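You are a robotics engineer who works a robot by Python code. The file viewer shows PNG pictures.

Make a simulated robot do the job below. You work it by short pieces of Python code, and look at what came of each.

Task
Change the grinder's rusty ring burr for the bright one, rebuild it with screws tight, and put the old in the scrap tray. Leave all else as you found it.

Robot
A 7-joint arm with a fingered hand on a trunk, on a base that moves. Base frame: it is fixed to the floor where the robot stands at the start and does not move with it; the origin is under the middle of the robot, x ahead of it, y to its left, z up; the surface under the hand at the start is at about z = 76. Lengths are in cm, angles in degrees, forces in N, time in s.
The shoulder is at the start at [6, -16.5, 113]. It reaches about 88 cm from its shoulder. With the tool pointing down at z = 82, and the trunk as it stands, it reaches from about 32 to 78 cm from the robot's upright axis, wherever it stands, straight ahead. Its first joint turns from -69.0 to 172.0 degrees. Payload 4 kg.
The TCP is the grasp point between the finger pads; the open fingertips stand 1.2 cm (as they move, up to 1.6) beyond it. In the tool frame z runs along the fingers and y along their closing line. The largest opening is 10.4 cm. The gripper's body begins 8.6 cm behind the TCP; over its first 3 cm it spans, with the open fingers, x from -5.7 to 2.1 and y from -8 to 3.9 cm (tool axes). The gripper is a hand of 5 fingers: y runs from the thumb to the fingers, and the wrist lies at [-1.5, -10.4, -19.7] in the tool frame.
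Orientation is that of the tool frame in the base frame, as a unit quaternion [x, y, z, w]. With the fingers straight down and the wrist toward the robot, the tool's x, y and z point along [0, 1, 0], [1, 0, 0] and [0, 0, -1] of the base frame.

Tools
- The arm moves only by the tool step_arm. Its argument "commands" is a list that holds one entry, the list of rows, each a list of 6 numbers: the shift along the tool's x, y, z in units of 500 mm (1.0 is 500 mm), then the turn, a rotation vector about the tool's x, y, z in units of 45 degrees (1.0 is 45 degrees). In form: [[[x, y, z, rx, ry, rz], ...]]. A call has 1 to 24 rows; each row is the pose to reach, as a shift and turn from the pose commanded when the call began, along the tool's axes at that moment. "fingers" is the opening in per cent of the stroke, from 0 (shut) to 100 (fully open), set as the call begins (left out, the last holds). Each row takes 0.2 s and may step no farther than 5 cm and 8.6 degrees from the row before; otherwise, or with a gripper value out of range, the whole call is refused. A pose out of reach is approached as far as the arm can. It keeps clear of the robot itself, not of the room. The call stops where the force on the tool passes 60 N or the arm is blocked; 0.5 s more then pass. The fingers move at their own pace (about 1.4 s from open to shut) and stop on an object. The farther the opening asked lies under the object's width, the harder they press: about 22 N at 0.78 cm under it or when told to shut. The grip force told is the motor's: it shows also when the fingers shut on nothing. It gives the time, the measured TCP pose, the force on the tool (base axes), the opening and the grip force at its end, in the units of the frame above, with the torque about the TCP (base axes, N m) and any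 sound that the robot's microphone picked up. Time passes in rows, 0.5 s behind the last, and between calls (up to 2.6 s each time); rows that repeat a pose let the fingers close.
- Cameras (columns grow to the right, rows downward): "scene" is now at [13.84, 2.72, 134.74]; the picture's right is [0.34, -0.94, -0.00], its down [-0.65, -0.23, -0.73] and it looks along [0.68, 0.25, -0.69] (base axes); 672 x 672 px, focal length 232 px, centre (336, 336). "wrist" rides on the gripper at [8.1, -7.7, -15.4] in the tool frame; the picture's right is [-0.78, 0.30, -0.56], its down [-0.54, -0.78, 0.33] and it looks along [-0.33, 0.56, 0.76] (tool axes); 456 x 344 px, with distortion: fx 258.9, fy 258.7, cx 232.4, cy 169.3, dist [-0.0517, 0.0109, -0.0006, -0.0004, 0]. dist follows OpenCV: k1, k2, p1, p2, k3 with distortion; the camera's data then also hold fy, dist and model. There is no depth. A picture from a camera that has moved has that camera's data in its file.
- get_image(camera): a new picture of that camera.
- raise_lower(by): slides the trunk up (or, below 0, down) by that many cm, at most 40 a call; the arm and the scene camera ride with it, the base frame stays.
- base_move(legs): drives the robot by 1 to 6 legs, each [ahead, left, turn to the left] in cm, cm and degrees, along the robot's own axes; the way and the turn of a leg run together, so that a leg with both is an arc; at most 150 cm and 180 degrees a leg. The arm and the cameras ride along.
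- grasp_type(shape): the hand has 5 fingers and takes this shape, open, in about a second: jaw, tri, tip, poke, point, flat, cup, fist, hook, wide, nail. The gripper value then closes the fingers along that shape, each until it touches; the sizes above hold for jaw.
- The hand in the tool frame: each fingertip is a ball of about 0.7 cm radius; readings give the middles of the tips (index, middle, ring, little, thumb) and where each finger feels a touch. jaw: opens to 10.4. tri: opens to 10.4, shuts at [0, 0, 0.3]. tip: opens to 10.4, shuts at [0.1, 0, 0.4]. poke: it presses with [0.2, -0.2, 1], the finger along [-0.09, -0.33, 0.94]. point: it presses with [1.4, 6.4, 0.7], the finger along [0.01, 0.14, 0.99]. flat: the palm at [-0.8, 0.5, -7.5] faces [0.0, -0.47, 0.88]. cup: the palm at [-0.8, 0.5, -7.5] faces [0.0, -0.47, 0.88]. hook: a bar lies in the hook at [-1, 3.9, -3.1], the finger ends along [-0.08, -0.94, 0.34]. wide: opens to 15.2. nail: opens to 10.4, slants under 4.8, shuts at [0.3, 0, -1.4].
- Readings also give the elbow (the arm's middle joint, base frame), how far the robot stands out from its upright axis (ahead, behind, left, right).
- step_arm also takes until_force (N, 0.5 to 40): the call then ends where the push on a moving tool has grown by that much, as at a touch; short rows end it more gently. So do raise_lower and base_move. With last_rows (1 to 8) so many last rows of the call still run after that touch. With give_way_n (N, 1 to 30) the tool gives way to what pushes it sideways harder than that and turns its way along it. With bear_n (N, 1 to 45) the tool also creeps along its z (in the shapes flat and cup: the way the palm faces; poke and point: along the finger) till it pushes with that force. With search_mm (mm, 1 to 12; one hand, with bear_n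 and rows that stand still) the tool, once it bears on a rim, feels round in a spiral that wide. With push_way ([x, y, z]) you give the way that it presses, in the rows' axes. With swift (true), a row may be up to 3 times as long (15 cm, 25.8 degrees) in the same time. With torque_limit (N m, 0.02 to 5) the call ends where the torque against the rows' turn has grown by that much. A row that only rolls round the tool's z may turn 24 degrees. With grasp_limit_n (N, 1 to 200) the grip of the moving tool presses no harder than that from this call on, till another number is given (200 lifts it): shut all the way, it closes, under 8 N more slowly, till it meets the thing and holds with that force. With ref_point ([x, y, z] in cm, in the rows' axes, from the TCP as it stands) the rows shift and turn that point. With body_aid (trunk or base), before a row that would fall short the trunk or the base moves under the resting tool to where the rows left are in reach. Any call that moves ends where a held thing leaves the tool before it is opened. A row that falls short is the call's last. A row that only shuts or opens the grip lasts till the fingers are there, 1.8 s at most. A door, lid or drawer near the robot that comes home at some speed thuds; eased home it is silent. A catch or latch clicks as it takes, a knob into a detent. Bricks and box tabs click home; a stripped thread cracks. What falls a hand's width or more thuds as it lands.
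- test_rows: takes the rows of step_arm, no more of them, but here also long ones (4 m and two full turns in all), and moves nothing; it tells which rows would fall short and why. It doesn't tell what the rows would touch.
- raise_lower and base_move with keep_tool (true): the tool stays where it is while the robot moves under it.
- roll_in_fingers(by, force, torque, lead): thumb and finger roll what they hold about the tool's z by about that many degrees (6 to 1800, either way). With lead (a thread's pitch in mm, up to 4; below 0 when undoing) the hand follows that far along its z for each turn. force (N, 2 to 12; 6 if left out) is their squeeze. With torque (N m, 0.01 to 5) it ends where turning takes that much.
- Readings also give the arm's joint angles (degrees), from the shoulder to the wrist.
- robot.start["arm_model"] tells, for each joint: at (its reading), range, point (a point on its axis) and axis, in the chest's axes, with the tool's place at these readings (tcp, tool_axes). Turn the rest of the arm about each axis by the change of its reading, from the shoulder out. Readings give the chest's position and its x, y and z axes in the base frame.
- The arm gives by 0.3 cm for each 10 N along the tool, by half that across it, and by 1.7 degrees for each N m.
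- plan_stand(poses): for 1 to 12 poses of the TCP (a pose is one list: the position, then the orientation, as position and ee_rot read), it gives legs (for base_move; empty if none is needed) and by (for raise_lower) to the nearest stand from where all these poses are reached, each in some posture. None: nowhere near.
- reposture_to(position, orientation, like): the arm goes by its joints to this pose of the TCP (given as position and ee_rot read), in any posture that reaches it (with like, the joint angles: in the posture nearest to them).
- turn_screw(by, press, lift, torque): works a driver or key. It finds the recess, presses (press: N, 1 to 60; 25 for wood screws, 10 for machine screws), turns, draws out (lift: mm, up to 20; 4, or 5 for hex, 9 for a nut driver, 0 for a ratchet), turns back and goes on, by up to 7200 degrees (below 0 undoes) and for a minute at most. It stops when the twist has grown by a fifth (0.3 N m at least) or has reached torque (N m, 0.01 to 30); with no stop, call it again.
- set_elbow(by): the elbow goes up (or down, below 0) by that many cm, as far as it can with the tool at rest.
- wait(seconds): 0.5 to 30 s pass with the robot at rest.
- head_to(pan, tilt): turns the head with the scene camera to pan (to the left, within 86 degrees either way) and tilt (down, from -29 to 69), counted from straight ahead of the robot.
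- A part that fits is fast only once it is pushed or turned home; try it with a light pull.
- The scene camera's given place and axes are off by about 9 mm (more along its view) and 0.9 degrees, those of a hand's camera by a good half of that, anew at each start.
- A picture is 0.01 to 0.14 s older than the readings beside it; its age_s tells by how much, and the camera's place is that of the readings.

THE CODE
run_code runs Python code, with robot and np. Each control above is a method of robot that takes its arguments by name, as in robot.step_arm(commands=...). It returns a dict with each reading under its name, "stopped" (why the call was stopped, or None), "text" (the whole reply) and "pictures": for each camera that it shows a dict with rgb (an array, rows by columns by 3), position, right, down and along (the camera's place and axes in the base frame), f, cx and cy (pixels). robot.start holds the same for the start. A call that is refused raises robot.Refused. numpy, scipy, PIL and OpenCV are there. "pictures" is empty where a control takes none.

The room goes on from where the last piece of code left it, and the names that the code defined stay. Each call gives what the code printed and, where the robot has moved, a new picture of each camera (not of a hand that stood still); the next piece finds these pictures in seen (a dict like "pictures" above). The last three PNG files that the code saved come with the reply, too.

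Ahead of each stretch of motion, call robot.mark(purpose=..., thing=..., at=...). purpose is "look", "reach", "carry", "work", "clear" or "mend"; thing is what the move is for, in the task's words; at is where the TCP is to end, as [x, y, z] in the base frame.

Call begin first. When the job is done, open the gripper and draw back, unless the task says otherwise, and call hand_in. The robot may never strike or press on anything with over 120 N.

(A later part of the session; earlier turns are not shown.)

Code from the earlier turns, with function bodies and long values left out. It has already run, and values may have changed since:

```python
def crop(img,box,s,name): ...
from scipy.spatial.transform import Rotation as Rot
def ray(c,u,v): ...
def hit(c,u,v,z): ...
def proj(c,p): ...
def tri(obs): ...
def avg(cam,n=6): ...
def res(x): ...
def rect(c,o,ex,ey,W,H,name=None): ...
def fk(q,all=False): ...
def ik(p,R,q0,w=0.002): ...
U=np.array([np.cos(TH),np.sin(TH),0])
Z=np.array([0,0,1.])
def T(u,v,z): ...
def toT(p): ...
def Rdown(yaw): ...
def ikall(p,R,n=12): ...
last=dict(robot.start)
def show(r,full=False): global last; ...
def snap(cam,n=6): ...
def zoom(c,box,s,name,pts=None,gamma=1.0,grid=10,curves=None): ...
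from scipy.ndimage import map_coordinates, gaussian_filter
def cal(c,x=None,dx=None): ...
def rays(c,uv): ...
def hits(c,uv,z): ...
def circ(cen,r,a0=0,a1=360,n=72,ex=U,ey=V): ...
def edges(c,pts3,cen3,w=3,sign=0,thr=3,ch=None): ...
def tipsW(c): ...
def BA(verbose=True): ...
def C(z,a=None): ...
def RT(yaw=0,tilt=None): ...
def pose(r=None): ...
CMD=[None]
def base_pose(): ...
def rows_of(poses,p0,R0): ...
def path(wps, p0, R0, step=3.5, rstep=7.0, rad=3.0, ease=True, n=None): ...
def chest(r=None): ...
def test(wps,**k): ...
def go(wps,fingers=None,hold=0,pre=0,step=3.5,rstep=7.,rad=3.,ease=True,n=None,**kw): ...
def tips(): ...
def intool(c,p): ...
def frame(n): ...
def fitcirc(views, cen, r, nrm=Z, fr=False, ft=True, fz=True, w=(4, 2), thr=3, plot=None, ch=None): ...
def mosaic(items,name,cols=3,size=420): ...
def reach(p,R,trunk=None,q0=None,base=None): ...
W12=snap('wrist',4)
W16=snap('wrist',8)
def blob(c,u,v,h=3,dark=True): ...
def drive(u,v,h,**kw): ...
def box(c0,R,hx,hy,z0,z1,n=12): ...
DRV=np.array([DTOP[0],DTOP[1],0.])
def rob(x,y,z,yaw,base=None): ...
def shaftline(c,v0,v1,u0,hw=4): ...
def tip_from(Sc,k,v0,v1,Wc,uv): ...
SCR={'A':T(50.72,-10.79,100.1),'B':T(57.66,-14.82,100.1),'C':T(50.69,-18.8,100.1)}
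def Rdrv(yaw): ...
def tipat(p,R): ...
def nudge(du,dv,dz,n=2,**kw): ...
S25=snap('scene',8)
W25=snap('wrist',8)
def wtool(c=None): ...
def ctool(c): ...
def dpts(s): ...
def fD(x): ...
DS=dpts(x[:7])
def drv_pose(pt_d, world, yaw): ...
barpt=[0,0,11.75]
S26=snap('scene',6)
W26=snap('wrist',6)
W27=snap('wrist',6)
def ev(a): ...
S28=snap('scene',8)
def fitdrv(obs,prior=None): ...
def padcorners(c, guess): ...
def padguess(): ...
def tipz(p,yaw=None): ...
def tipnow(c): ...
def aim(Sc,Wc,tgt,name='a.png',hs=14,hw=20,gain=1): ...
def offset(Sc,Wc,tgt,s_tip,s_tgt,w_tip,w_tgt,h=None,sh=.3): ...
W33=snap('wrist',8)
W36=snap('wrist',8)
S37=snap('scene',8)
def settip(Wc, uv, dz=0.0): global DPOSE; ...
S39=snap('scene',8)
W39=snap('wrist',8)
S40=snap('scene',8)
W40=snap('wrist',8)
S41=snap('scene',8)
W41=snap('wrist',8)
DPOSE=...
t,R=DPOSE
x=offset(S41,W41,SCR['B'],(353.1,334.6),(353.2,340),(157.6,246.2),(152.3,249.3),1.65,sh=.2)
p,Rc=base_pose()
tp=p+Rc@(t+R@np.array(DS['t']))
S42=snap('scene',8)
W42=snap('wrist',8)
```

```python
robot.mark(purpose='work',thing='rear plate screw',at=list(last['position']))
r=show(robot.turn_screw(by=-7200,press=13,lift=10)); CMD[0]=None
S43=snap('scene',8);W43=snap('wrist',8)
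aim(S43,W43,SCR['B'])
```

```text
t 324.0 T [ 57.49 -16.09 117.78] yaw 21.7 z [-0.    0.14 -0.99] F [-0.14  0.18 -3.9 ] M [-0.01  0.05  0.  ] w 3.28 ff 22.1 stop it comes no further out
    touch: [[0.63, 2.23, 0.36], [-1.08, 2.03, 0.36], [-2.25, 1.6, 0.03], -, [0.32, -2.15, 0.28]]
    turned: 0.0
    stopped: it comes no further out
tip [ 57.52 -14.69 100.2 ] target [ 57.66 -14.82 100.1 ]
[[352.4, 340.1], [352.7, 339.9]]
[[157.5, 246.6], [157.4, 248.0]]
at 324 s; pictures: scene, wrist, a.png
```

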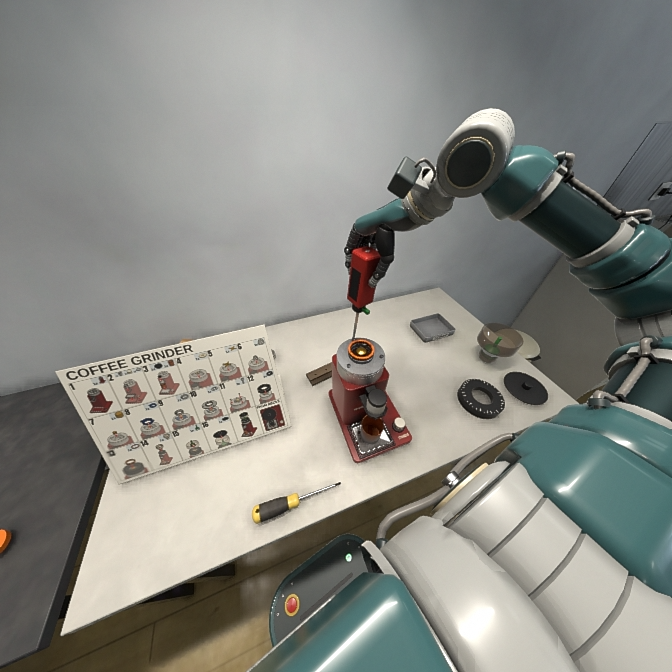

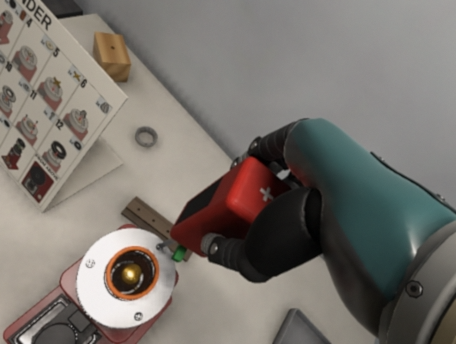

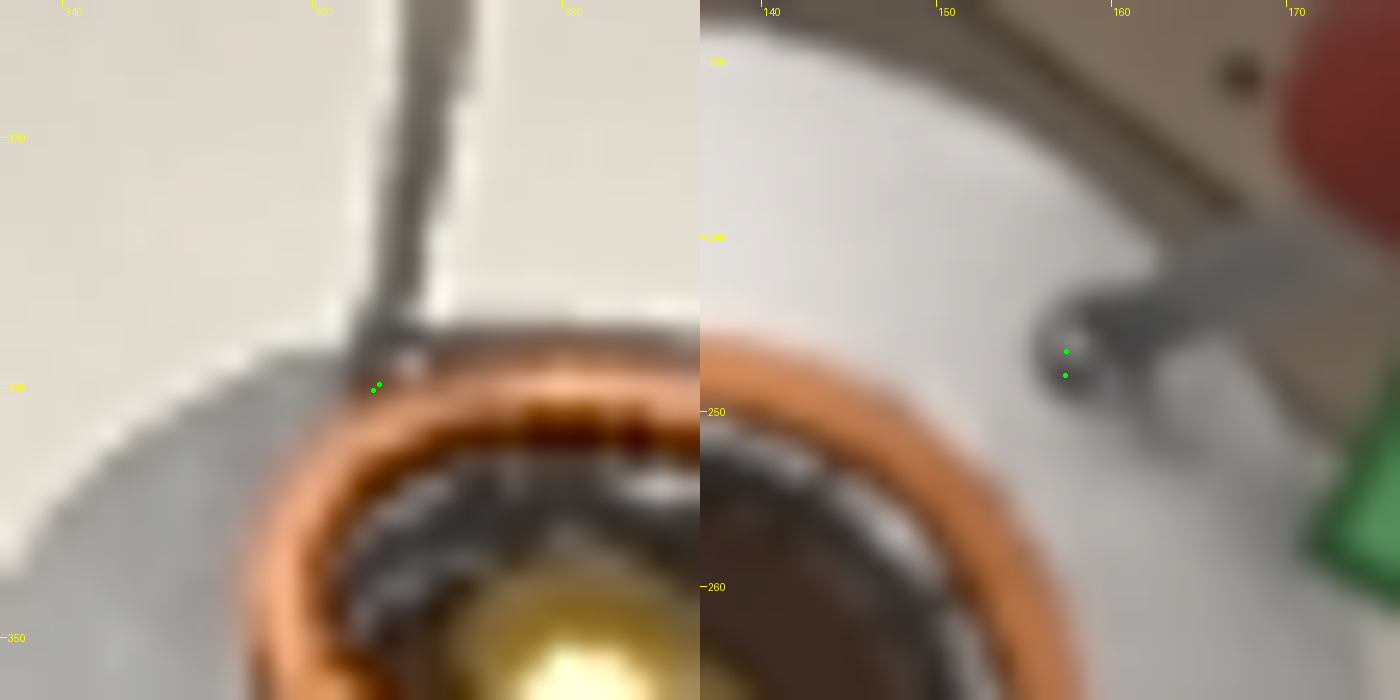

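```python
robot.mark(purpose='carry',thing='electric driver',at=(DRV+Z*94.3).tolist())
p,R=pose(); t,Rr=DPOSE; tp=p+R@(t+Rr@np.array(DS['t']))
go([(p+Z*1.5,R),tipz(tp+Z*6.5,8)],step=2,rad=.5); tips()
S44=snap('scene',8);W44=snap('wrist',8)
mosaic([(W44,215,215,70),(S44,355,280,60)],'a.png',cols=2,size=780)
q=proj(cal(W44),C(100))
mosaic([(S44,361,355,26),(W44,q[0],q[1],45)],'b.png',cols=2,size=780)
```

```text
t 325.5 T [ 57.15 -14.78 124.34] yaw 17.8 z [ 0.02  0.07 -1.  ] F [-0.49  0.12 -3.1 ] M [ 0.03  0.02 -0.03] w 3.27 ff 22.2 stop None
    touch: [[0.58, 2.12, 0.38], [-1.11, 2.09, 0.33], [-2.21, 1.58, -0.03], -, [0.17, -2.13, 0.32]]
    joints allow a turn about the tool's z of: [130.0, -130.0]
tips [[0.71, 2.57, 0.43], [-1.12, 2.5, 0.41], [-2.86, 1.69, -0.02], [-4.3, 2.0, -1.24], [0.33, -2.49, 0.31]] q [-3.1, 107.5, 38.3, 113.1, 106.2, -76.5, 28.2] elbow [ 25.71 -40.26 130.32] trunkz 119.09
at 326 s; pictures: scene, wrist, a.png, b.png
```

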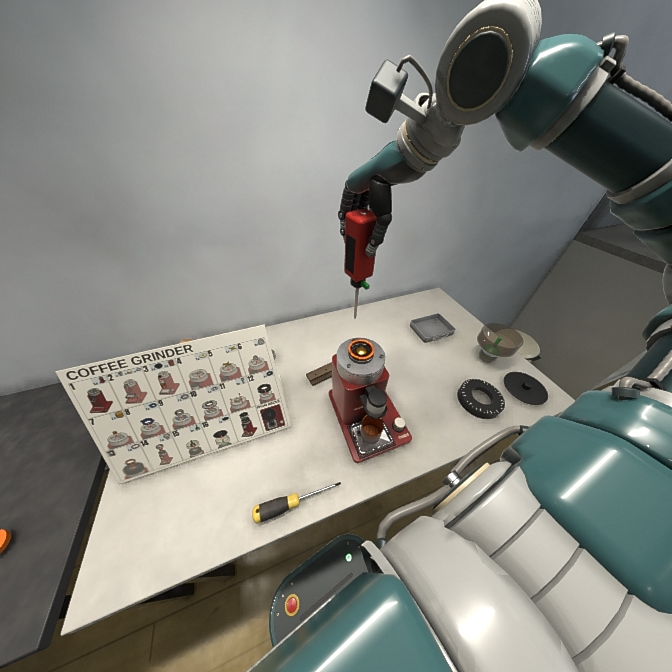

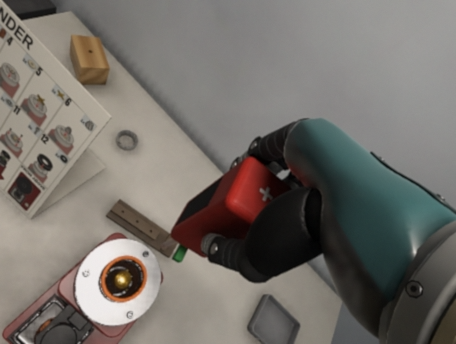

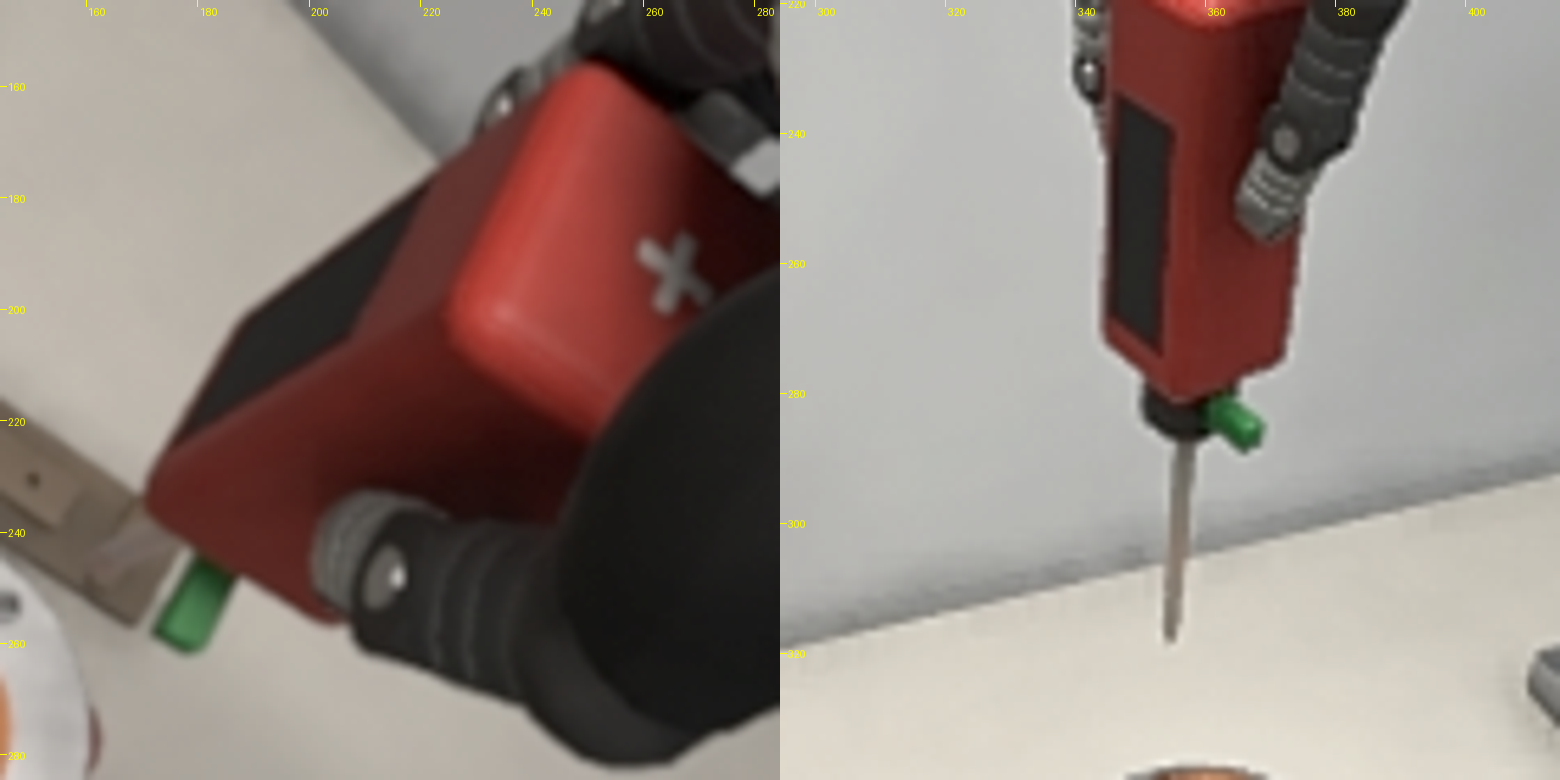

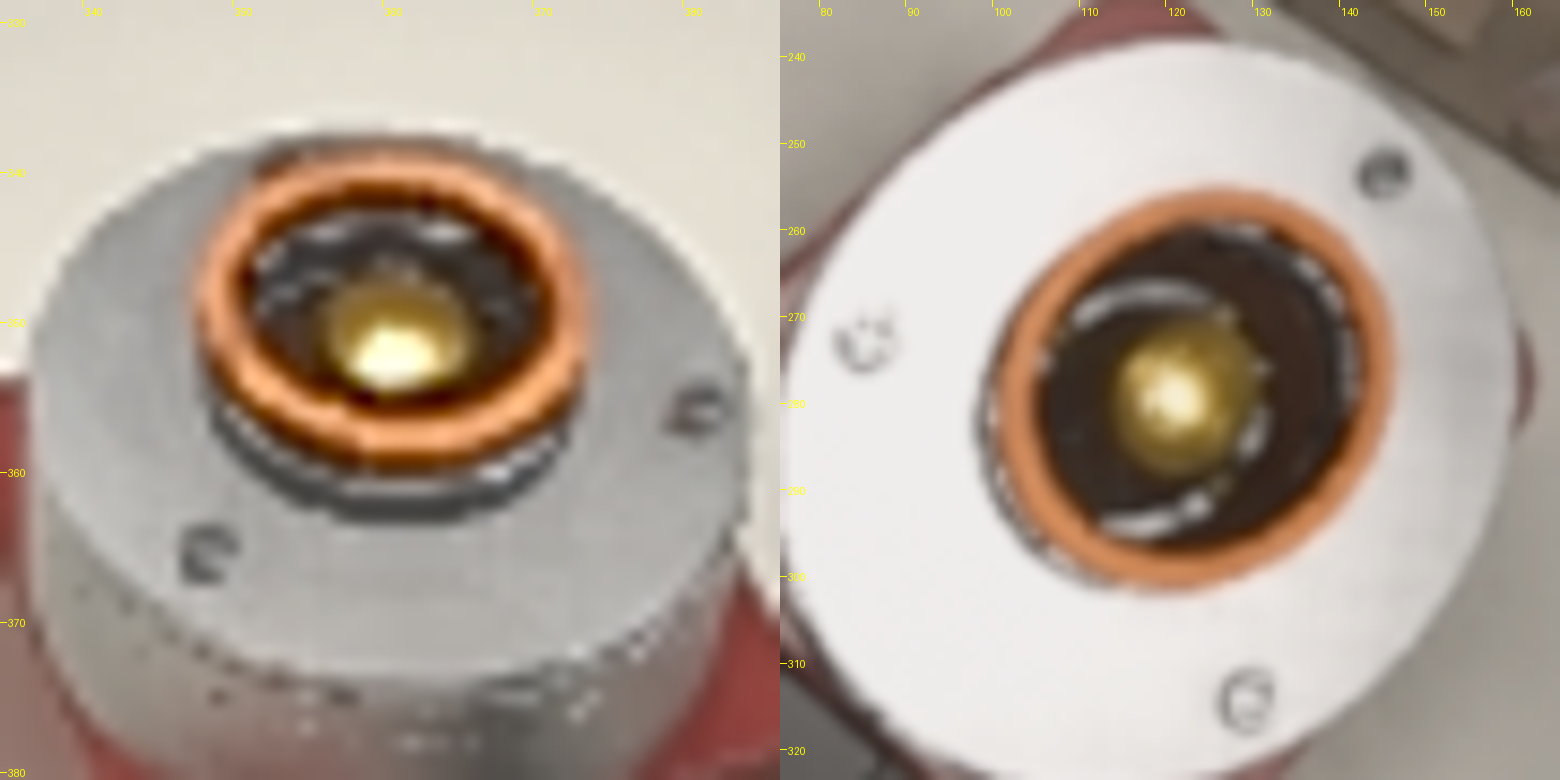

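```python
mosaic([(S25,353,339,7),(S41,353,339,7),(S44,353,339,7),(S25,348,365,7),(S41,348,365,7),(S44,348,365,7),(S25,381,356,7),(S41,381,356,7),(S44,381,356,7)],'a.png',cols=3,size=350)
DPOSE=fitdrv([(W44,{'p2':(207.3,205.3),'p3':(176,225),'p4':(188.5,202),'t':(159,246.6),'x':(265.7,193.4)},.7),(S44,{'t':(354.7,318.3),'p1':(346.6,233.5),'p2':(355,239.5),'p3':(353.3,274.5),'p4':(345.3,268.5)},.8)])
```

```text
driver top [ 0.25  0.32 -4.47] rot [ 1.36 -3.82  5.73] tip [-1.19 -0.27 17.56] rms 0.64
at 326 s; pictures: a.png
```

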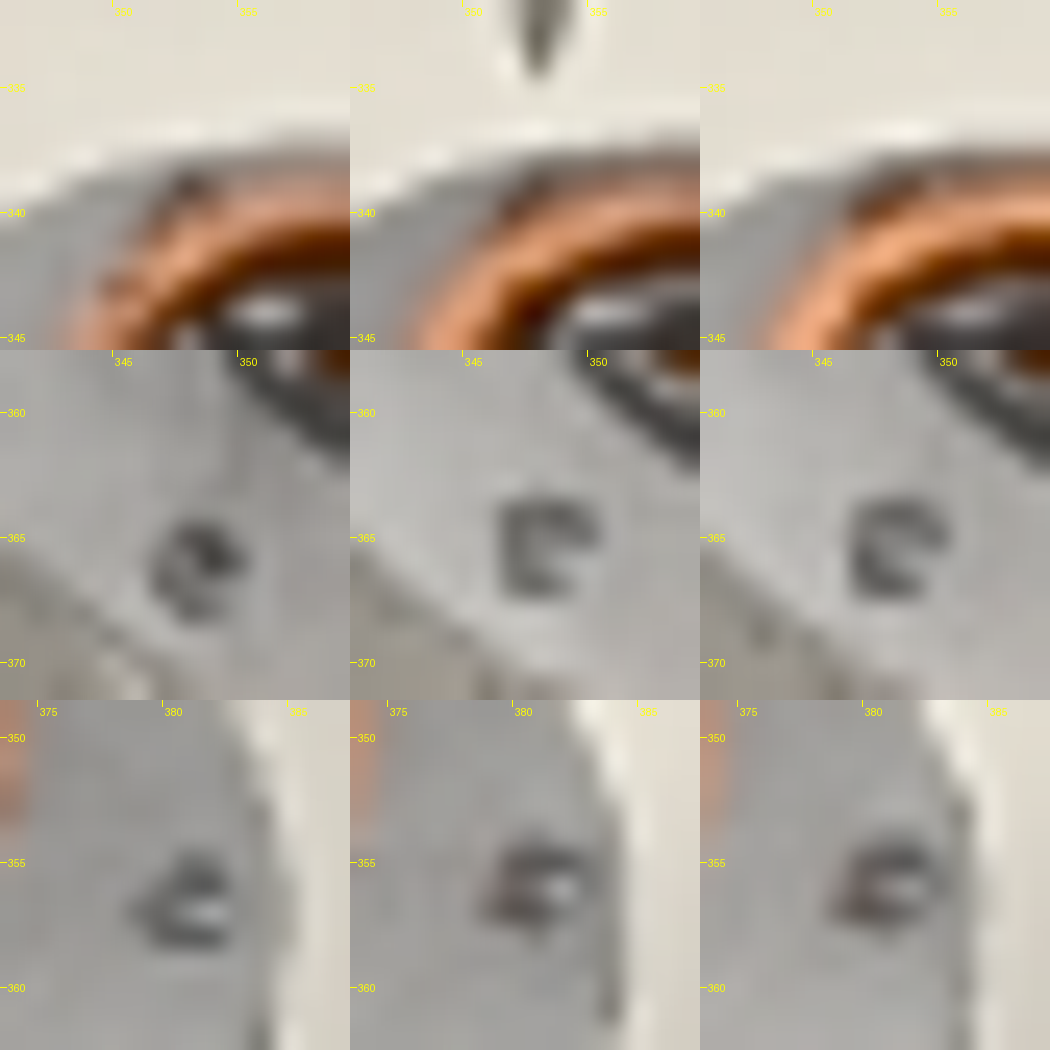

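```python
def dif(a,b,u,v,h,g=4):
    c=dict(a); c['rgb']=np.clip(128+g*(a['rgb'].astype(float)-b['rgb'].astype(float)),0,255).astype(np.uint8); return (c,u,v,h)
mosaic([dif(S44,S37,353,339,8),dif(S44,S41,353,339,8),dif(S44,S28,353,339,8),dif(S44,S28,348,365,8),dif(S44,S25,381,356,8),(S37,353,339,8)],'a.png',cols=3,size=400)
for c in (S28,S37,S41,S44): print(c['rgb'][336:342,350:357].mean(2).round().astype(int))
```

```text
[[209 210 211 213 214 215 216]
 [213 216 218 221 206 188 193]
 [191 180 149 147 141 135 135]
 [146 146  68  82 126 144 144]
 [145 115  63  83 144 176 177]
 [143 114 146 176 170 123  92]]
[[ 39  17  24  85 166 200 252]
 [104  77  98 212 229 204 206]
 [ 99  71  79 150 151 143 139]
 [ 90  88  80  93 110 144 145]
 [ 99  94  88  98 130 128 123]
 [104  94 100 158 147  88  61]]
[[210 211 214 217 217 218 218]
 [214 219 223 226 210 210 189]
 [185 169 141 104  96  97  88]
 [114 108  82  53  76  87  93]
 [118 100  53  76 106 128 150]
 [111  92  98 131 133 129  97]]
[[209 209 212 214 217 217 218]
 [212 216 220 226 230 210 188]
 [208 191 157 113 102  92  83]
 [128 118  85  61  57  96  89]
 [116 100  56  61 104 121 140]
 [115 120 112 151 155 143 112]]
at 326 s; pictures: a.png
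```

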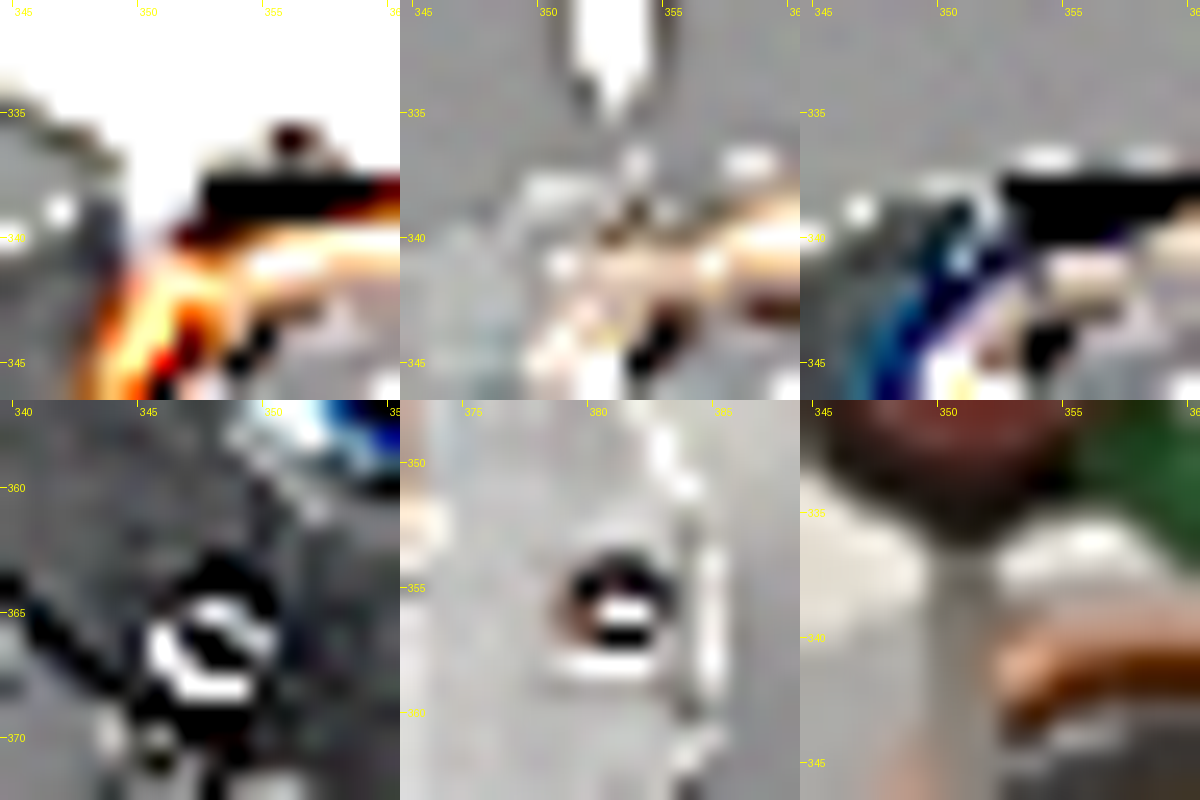

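```python
def ringfit(c,p3,r=.4):
    # centre of a screw head: best match of a dark ring/disc under radial symmetry
    cc=cal(c); q=proj(cc,p3); g=c['rgb'].astype(float).mean(2); best=None
    a=np.linspace(0,2*np.pi,32,endpoint=False); off=proj(cc,circ(p3,r,n=32))-q
    for du in np.arange(-3,3.01,.1):
        for dv in np.arange(-3,3.01,.1):
            o=q+[du,dv]; F=lambda k:map_coordinates(g,[(o+off*k)[:,1],(o+off*k)[:,0]],order=1)
            s=np.sqrt(np.clip(F(1.3)-F(.85),0,None)).sum()
            if best is None or s>best[0]: best=(s,o)
    return best[1]
its=[]
for nm,c in (('W33',W33),('W36',W36),('W41',W41),('W44',W44)):
    arcs=[(0,360)]
    ce,_,rr=fitcirc([(c,arcs,-1)],C(101.8),2.93,ft=False,fz=False,ch=[1,0,-1],w=(3,1.5))
    s=nm
    for k in 'ABC':
        uv=ringfit(c,SCR[k]+(ce-C(101.8))); h=hit(cal(c),*uv,100.0); d=toT(h-ce)[:2]-toT(SCR[k]-C(0))[:2]
        rd=toT(ray(cal(c),*uv)); s+='  %s %s per0.35:%s'%(k,d.round(2),(rd[:2]/-rd[2]*.35).round(2))
        if k=='B': its.append((c,uv[0],uv[1],8,[uv]))
    print(s)
mosaic(its,'a.png',cols=4,size=350)
```

```text
circle [ 53.18 -14.83 101.8 ] tilt [ 0. -0.] r 2.93 n [90] med res 0.10
W33  A [-0.13 -0.02] per0.35:[0.11 0.06]  B [-0.17 -0.02] per0.35:[0.17 0.03]  C [ 0.   -0.03] per0.35:[ 0.11 -0.01]
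circle [ 53.19 -14.79 101.8 ] tilt [ 0. -0.] r 2.93 n [90] med res 0.22
W36  A [-0.15  0.02] per0.35:[ 0.04 -0.02]  B [-0.14 -0.03] per0.35:[ 0.11 -0.06]  C [-0.11  0.07] per0.35:[ 0.04 -0.1 ]
circle [ 53.14 -14.85 101.8 ] tilt [ 0. -0.] r 2.93 n [90] med res 0.31
W41  A [-0.12 -0.06] per0.35:[0.04 0.01]  B [-0.2  -0.07] per0.35:[ 0.11 -0.03]  C [-0.19 -0.08] per0.35:[ 0.04 -0.07]
circle [ 53.25 -14.8  101.8 ] tilt [ 0. -0.] r 2.93 n [90] med res 0.31
W44  A [-0.11 -0.1 ] per0.35:[ 0.03 -0.  ]  B [-0.07 -0.07] per0.35:[ 0.09 -0.04]  C [-0.16 -0.06] per0.35:[ 0.03 -0.07]
at 326 s; pictures: a.png
```

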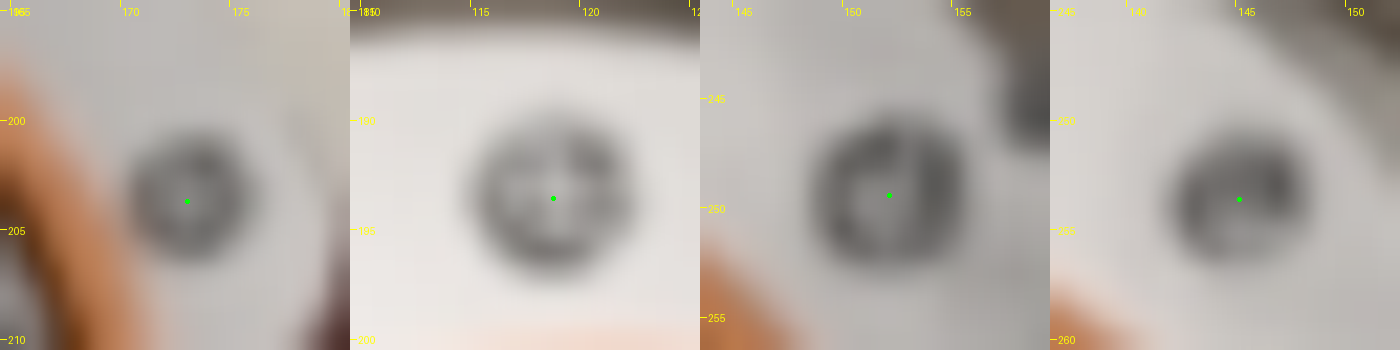

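```python
robot.mark(purpose='look',thing='rear plate screw',at=T(62.5,-14,106.6).tolist())
phi=0.
w=[drv_pose(barpt,C(115.5)+ev(phi)*9,phi),drv_pose(barpt,C(108)+ev(phi)*10,phi),drv_pose(barpt,C(99.1)+ev(phi)*9.7,phi)]
go(w,step=3,rad=2); tips()
S45=snap('scene',8);W45=snap('wrist',8)
its=[]
for c in (W26,W45):
    for k in 'BA':
        q=proj(cal(c),np.array([SCR[k]-Z*.3,SCR[k]+Z*.35])); its.append((c,q[0,0],q[0,1],14,q))
mosaic(its,'a.png',cols=2,size=600)
```

```text
t 327.9 T [ 62.56 -14.84 106.31] yaw 5.8 z [ 0.02  0.07 -1.  ] F [ 0.04  0.31 -4.1 ] M [ 0.01  0.02 -0.02] w 3.26 ff 22.3 stop None
    touch: [[0.63, 2.25, 0.46], [-1.15, 2.06, 0.43], [-2.29, 1.58, -0.01], -, [0.18, -2.16, 0.27]]
    joints allow a turn about the tool's z of: [140.0, -200.0]
tips [[0.71, 2.57, 0.43], [-1.12, 2.5, 0.41], [-2.86, 1.69, -0.02], [-4.3, 2.0, -1.24], [0.33, -2.49, 0.31]] q [-19.6, 104.3, 24.6, 122.0, 76.9, -56.8, 51.4] elbow [ 28.25 -40.23 126.86] trunkz 118.98
at 328 s; pictures: scene, wrist, a.png
```

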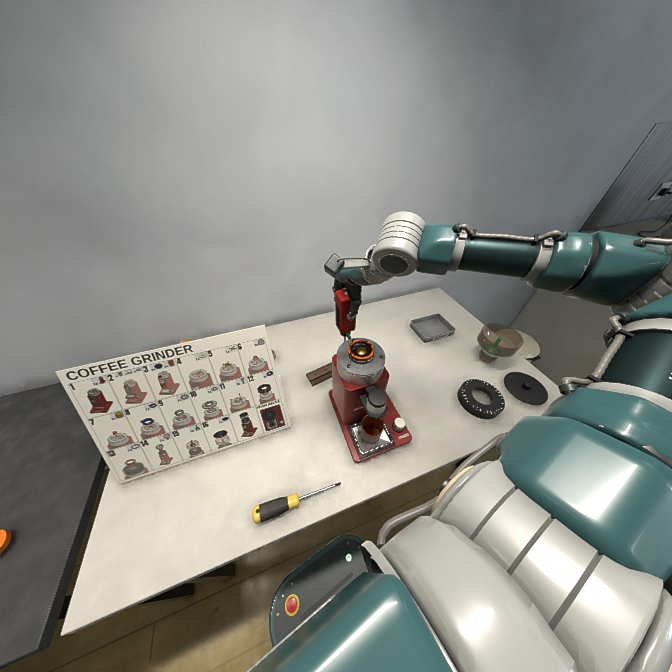

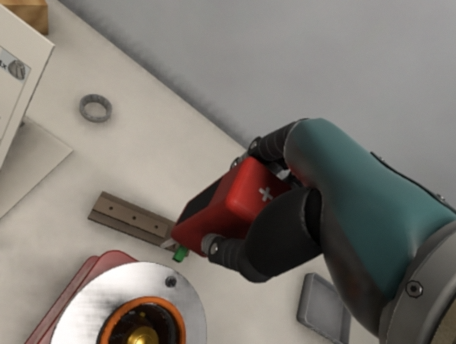

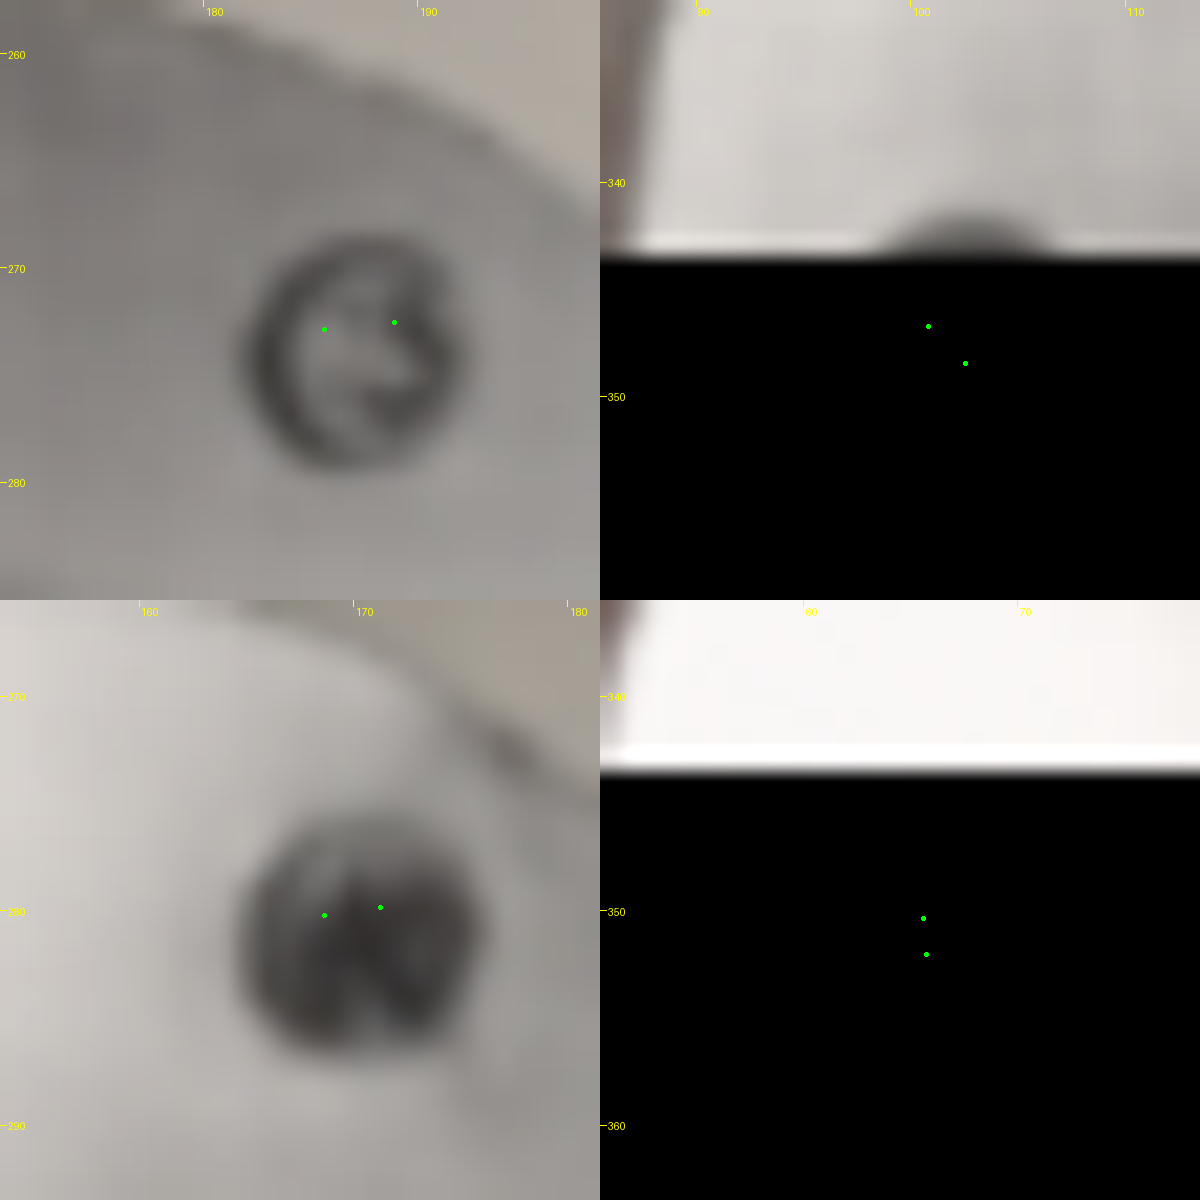

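```python
for nm,c in (('W16',W16),('W25',W25),('W26',W26),('W27',W27),('W45',W45)):
    ce,_,rr=fitcirc([(c,[(0,360)],-1)],C(101.8),2.93,ft=False,fz=False,ch=[1,0,-1],w=(4,1.5))
    uv=ringfit(c,SCR['B']+(ce-C(101.8))-U*.1); h=hit(cal(c),*uv,100.0); d=toT(h-ce)[:2]-toT(SCR['B']-C(0))[:2]
    rd=toT(ray(cal(c),*uv)); print(nm,uv,d.round(2),'per0.35',(rd[:2]/-rd[2]*.35).round(2))
mosaic([(S26,353,339,7),(S45,353,339,7),(S43,353,339,7)],'a.png',cols=3,size=400)
```

```text
circle [ 53.29 -14.76 101.8 ] tilt [ 0. -0.] r 2.91 n [83] med res 0.12
W16 [141.01 216.49] [-0.16 -0.03] per0.35 [ 0.11 -0.06]
circle [ 53.19 -14.71 101.8 ] tilt [ 0. -0.] r 2.93 n [62] med res 0.10
W25 [128.7  283.54] [-0.17 -0.08] per0.35 [ 0.04 -0.08]
circle [ 53.11 -14.85 101.8 ] tilt [0. 0.] r 2.93 n [45] med res 0.09
W26 [186.77 274.11] [-0.11 -0.04] per0.35 [ 0.07 -0.15]
circle [ 53.24 -14.98 101.8 ] tilt [0. 0.] r 2.93 n [61] med res 0.10
W27 [190.28 260.05] [-0.08 -0.06] per0.35 [ 0.1  -0.15]
circle [ 53.07 -14.8  101.8 ] tilt [0. 0.] r 2.93 n [44] med res 0.11
W45 [170.11 281.39] [-0.03 -0.13] per0.35 [ 0.07 -0.1 ]
at 328 s; pictures: a.png
```

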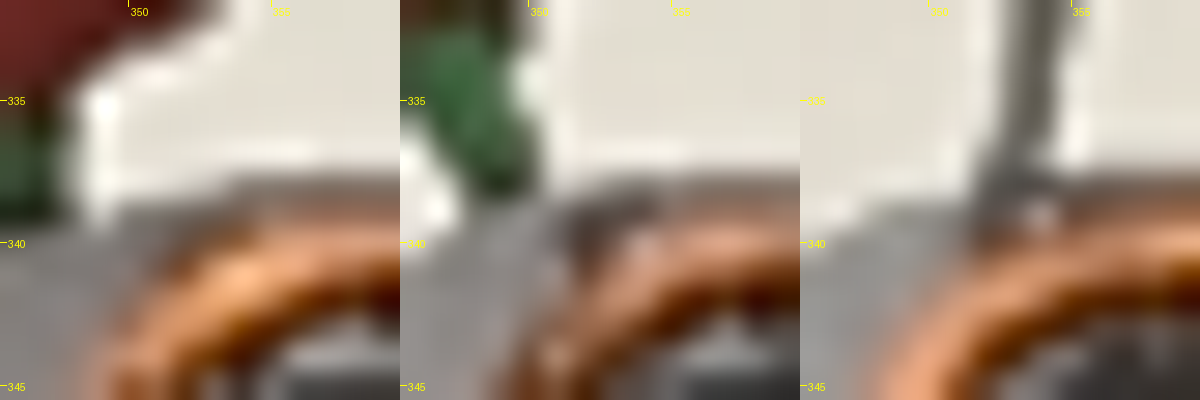

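```python
robot.mark(purpose='work',thing="driver's direction bar",at=T(60.3,-14.8,106.3).tolist())
go([drv_pose(barpt,C(99.1)+ev(phi)*7.35,phi)],n=9,ease=False,until_force=7); tips()
W46=snap('wrist',4)
```

```text
t 329.9 T [ 60.27 -14.82 106.55] yaw 5.8 z [ 0.03  0.07 -1.  ] F [ 1.71 -0.36 -2.  ] M [-0.02 -0.11 -0.02] w 3.27 ff 22.5 stop None
    touch: [[0.6, 2.24, 0.38], [-1.08, 1.99, 0.38], [-2.23, 1.61, -0.06], -, [0.33, -2.0, 0.22]]
    joints allow a turn about the tool's z of: [140.0, -210.0]
    heard: click
tips [[0.71, 2.57, 0.43], [-1.12, 2.5, 0.41], [-2.86, 1.69, -0.02], [-4.3, 2.0, -1.24], [0.33, -2.49, 0.31]] q [-14.8, 98.9, 23.6, 126.2, 75.2, -62.5, 51.3] elbow [ 27.33 -41.44 124.36] trunkz 118.98
at 330 s; pictures: scene, wrist
```

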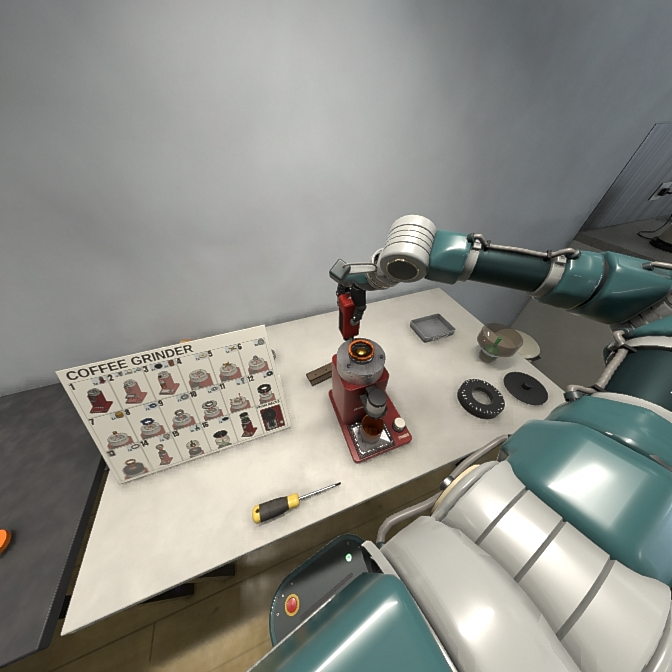

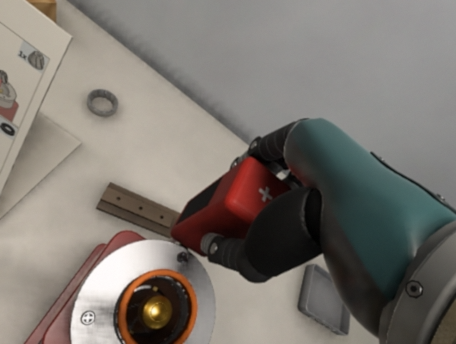

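```python
robot.mark(purpose='carry',thing='electric driver',at=(DRV+Z*94.3).tolist())
go([drv_pose(barpt,C(100)+ev(phi)*9.3,phi),drv_pose(barpt,C(117.5)+ev(phi)*10,-12)],step=3.5,rad=1.5)
drive(12.6,23.3,39)
HOLE=T(88.55,30.1,82.7)
w=[tipz(T(80,30.5,107),-10),tipz(HOLE+Z*14,-26),tipz(HOLE+Z*1.8,-26)]
test(w+[tipz(HOLE-Z*6.5,-26)])
go(w,step=3.2); tips()
W47=snap('wrist',8);S47=snap('scene',4)
q=proj(cal(W47),HOLE); t,R=DPOSE
mosaic([(W47,q[0]+8,q[1],22,[q,proj(wtool(),t+R@np.array(DS['t']))]),(W47,215,215,70)],'a.png',cols=2,size=750)
```

```text
t 332.1 T [ 62.96 -14.73 124.86] yaw -6.5 z [ 0.03  0.07 -1.  ] F [ 0.19 -0.31 -3.4 ] M [0. 0. 0.] w 3.23 ff 22.1 stop None
    touch: [[0.59, 2.11, 0.44], [-1.05, 1.93, 0.39], [-2.22, 1.59, 0.05], -, [0.24, -2.0, 0.27]]
    joints allow a turn about the tool's z of: [90.0, -140.0]
t 334.5 T [ 70.03  30.82 124.89] yaw 22.0 z [ 0.    0.07 -1.  ] F [ 0.5  -0.57 -2.9 ] M [-0.04  0.02  0.03] w 3.23 ff 21.5 stop None
    touch: [[0.6, 2.17, 0.37], [-1.04, 1.98, 0.42], [-2.24, 1.65, 0.01], -, [0.27, -2.0, 0.26]]
base [12.68 23.54] 38.6
16 every row is in reach
fingertips at the last pose, as now bent (base frame): [[69.5, 65.9, 93.5], [69.5, 64.2, 93.4], [68.8, 62.4, 93.6], [69.3, 61.0, 94.7], [64.4, 65.2, 93.4]]
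t 337.7 T [ 88.28  30.35 102.09] yaw -20.2 z [ 0.05  0.05 -1.  ] F [ 0.63 -0.08 -2.6 ] M [-0.01  0.   -0.01] w 3.23 ff 22.7 stop None
    touch: [[0.62, 2.28, 0.4], [-1.05, 2.0, 0.35], [-2.2, 1.62, -0.06], -, [0.37, -1.86, 0.32]]
    joints allow a turn about the tool's z of: [50.0, -110.0]
tips [[0.71, 2.57, 0.43], [-1.12, 2.5, 0.41], [-2.79, 1.53, -0.04], [-4.17, 1.99, -1.27], [0.33, -2.49, 0.31]] q [-49.2, 134.4, 27.9, 84.0, 79.8, -59.4, 96.5] elbow [ 58.22   8.09 133.84] trunkz 118.77
at 338 s; pictures: scene, wrist, a.png
```

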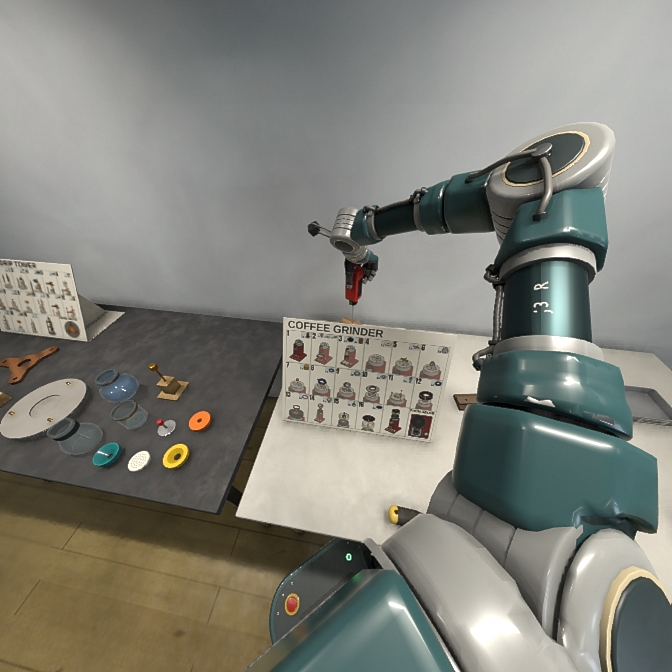

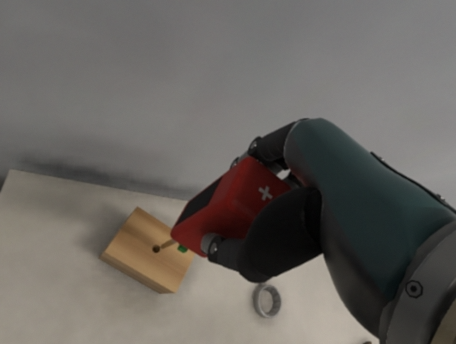

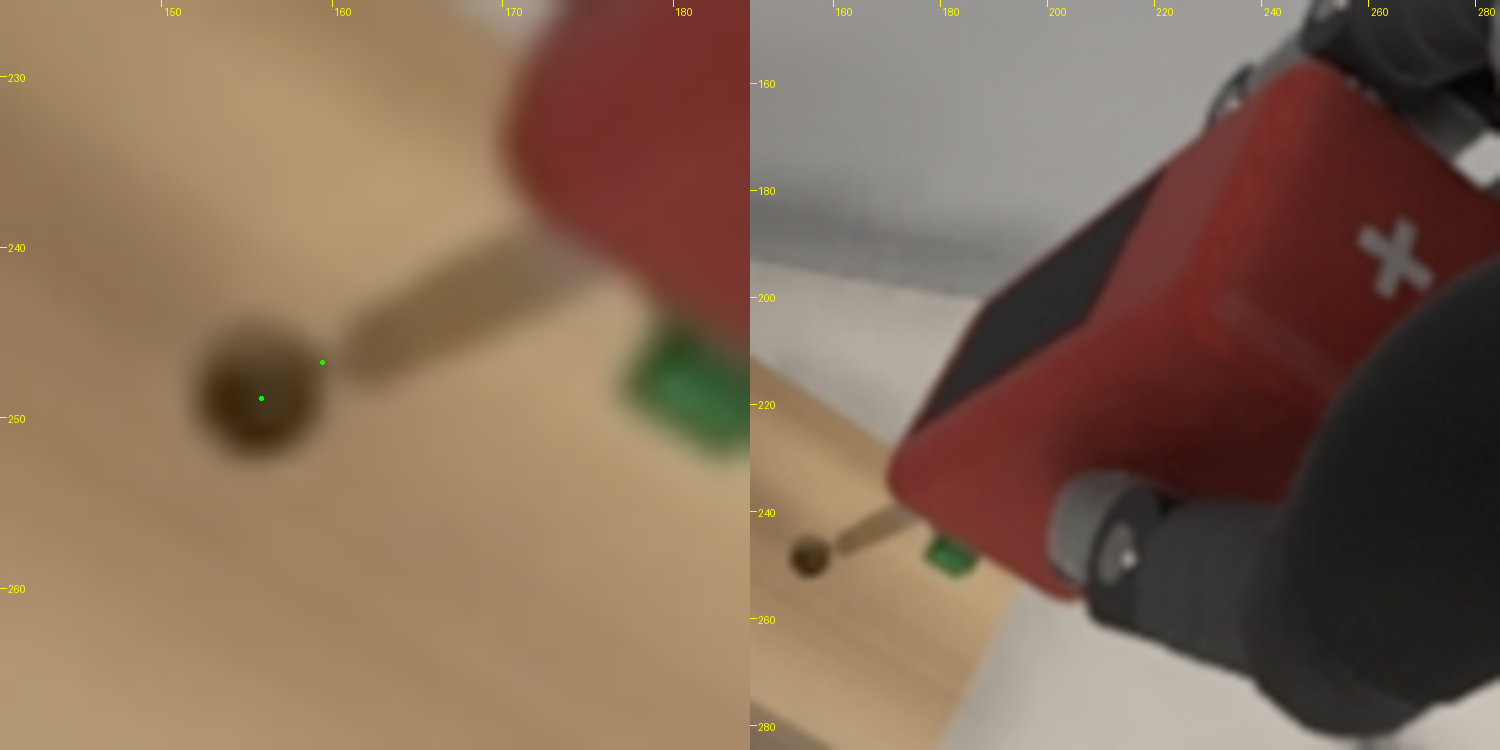

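```python
x=offset(None,W47,HOLE,None,None,(160.2,246.8),(155.6,248.3),1.8,sh=.05)
p,R=base_pose(); p=p-T(x[0],x[1],0)
go([(p-Z*1.0,R),(p-Z*8.6,R)],n=14,ease=False,rad=.3,until_force=4); tips()
W48=snap('wrist',4)
```

```text
tip - target [-0.05 -0.1   1.8 ] res [-0.  0.  0.]
t 341.8 T [88.38 30.45 93.87] yaw -20.2 z [ 0.05  0.05 -1.  ] F [ 0.23 -0.44 -2.2 ] M [-0.01 -0.02  0.04] w 3.24 ff 22.1 stop stopped in row 14: the force on the tool changed by as much as was asked; the commanded pose now lies on the row's line, as far along as the tool got
    touch: [[0.53, 2.21, 0.44], [-1.06, 2.07, 0.31], [-2.21, 1.77, 0.03], -, [0.32, -1.96, 0.3]]
    joints allow a turn about the tool's z of: [30.0, -50.0]
    stopped in row 14: the force on the tool changed by as much as was asked; the commanded pose now lies on the row's line, as far along as the tool got
tips [[0.71, 2.57, 0.43], [-1.12, 2.5, 0.41], [-2.79, 1.53, -0.04], [-4.17, 1.99, -1.27], [0.33, -2.49, 0.31]] q [-58.7, 135.5, 26.8, 83.2, 73.5, -53.0, 105.4] elbow [ 59.55  10.29 129.93] trunkz 118.77
at 342 s; pictures: scene, wrist
```

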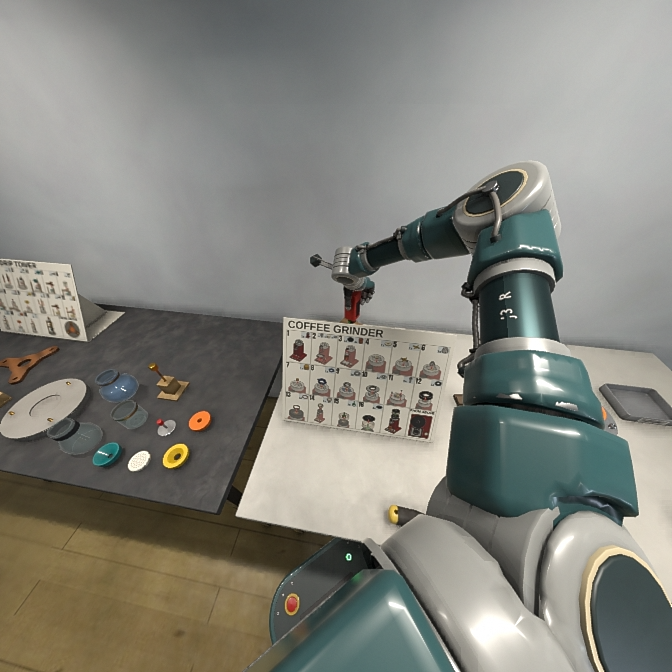

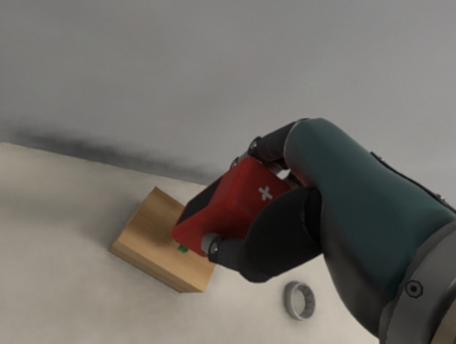

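```python
robot.mark(purpose='clear',thing='electric driver',at=(DRV+Z*104).tolist())
go([],fingers=70,hold=3)
p,R=base_pose()
go([(p+Z*9,R),(T(80,30,112),RT(5)),(T(66,30,112),RT(35))],step=3.5); tips()
W49=snap('wrist',4)
its=[]
for c in (W16,W26,W45,W46,W12,W48):
    q=proj(cal(c),T(81.5,6.5,77)); its.append((c,q[0],q[1],28))
mosaic(its,'a.png',cols=3,size=450)
```

```text
t 343.9 T [88.45 30.45 93.94] yaw -20.2 z [ 0.05  0.05 -1.  ] F [-0.54  0.26 -0.7 ] M [ 0.01 -0.   -0.04] w 7.28 ff 0.0 stop None
    mean force: [0.01, -0.01, -0.22]
    joints allow a turn about the tool's z of: [30.0, -50.0]
t 346.8 T [ 66.07  29.89 112.17] yaw 34.9 z [ 0. -0. -1.] F [ 0.08  0.63 -0.6 ] M [ 0.01 -0.03 -0.01] w 7.32 ff 0.1 stop None
    joints allow a turn about the tool's z of: [140.0, -200.0]
tips [[0.57, 4.34, 0.41], [-1.12, 4.47, 0.36], [-2.82, 4.39, 0.01], [-4.23, 4.36, -1.31], [-0.01, -4.56, 0.31]] q [-9.8, 108.5, 26.7, 125.2, 86.2, -67.1, 50.5] elbow [ 50.71  -8.53 130.03] trunkz 118.88
at 347 s; pictures: scene, wrist, a.png
```

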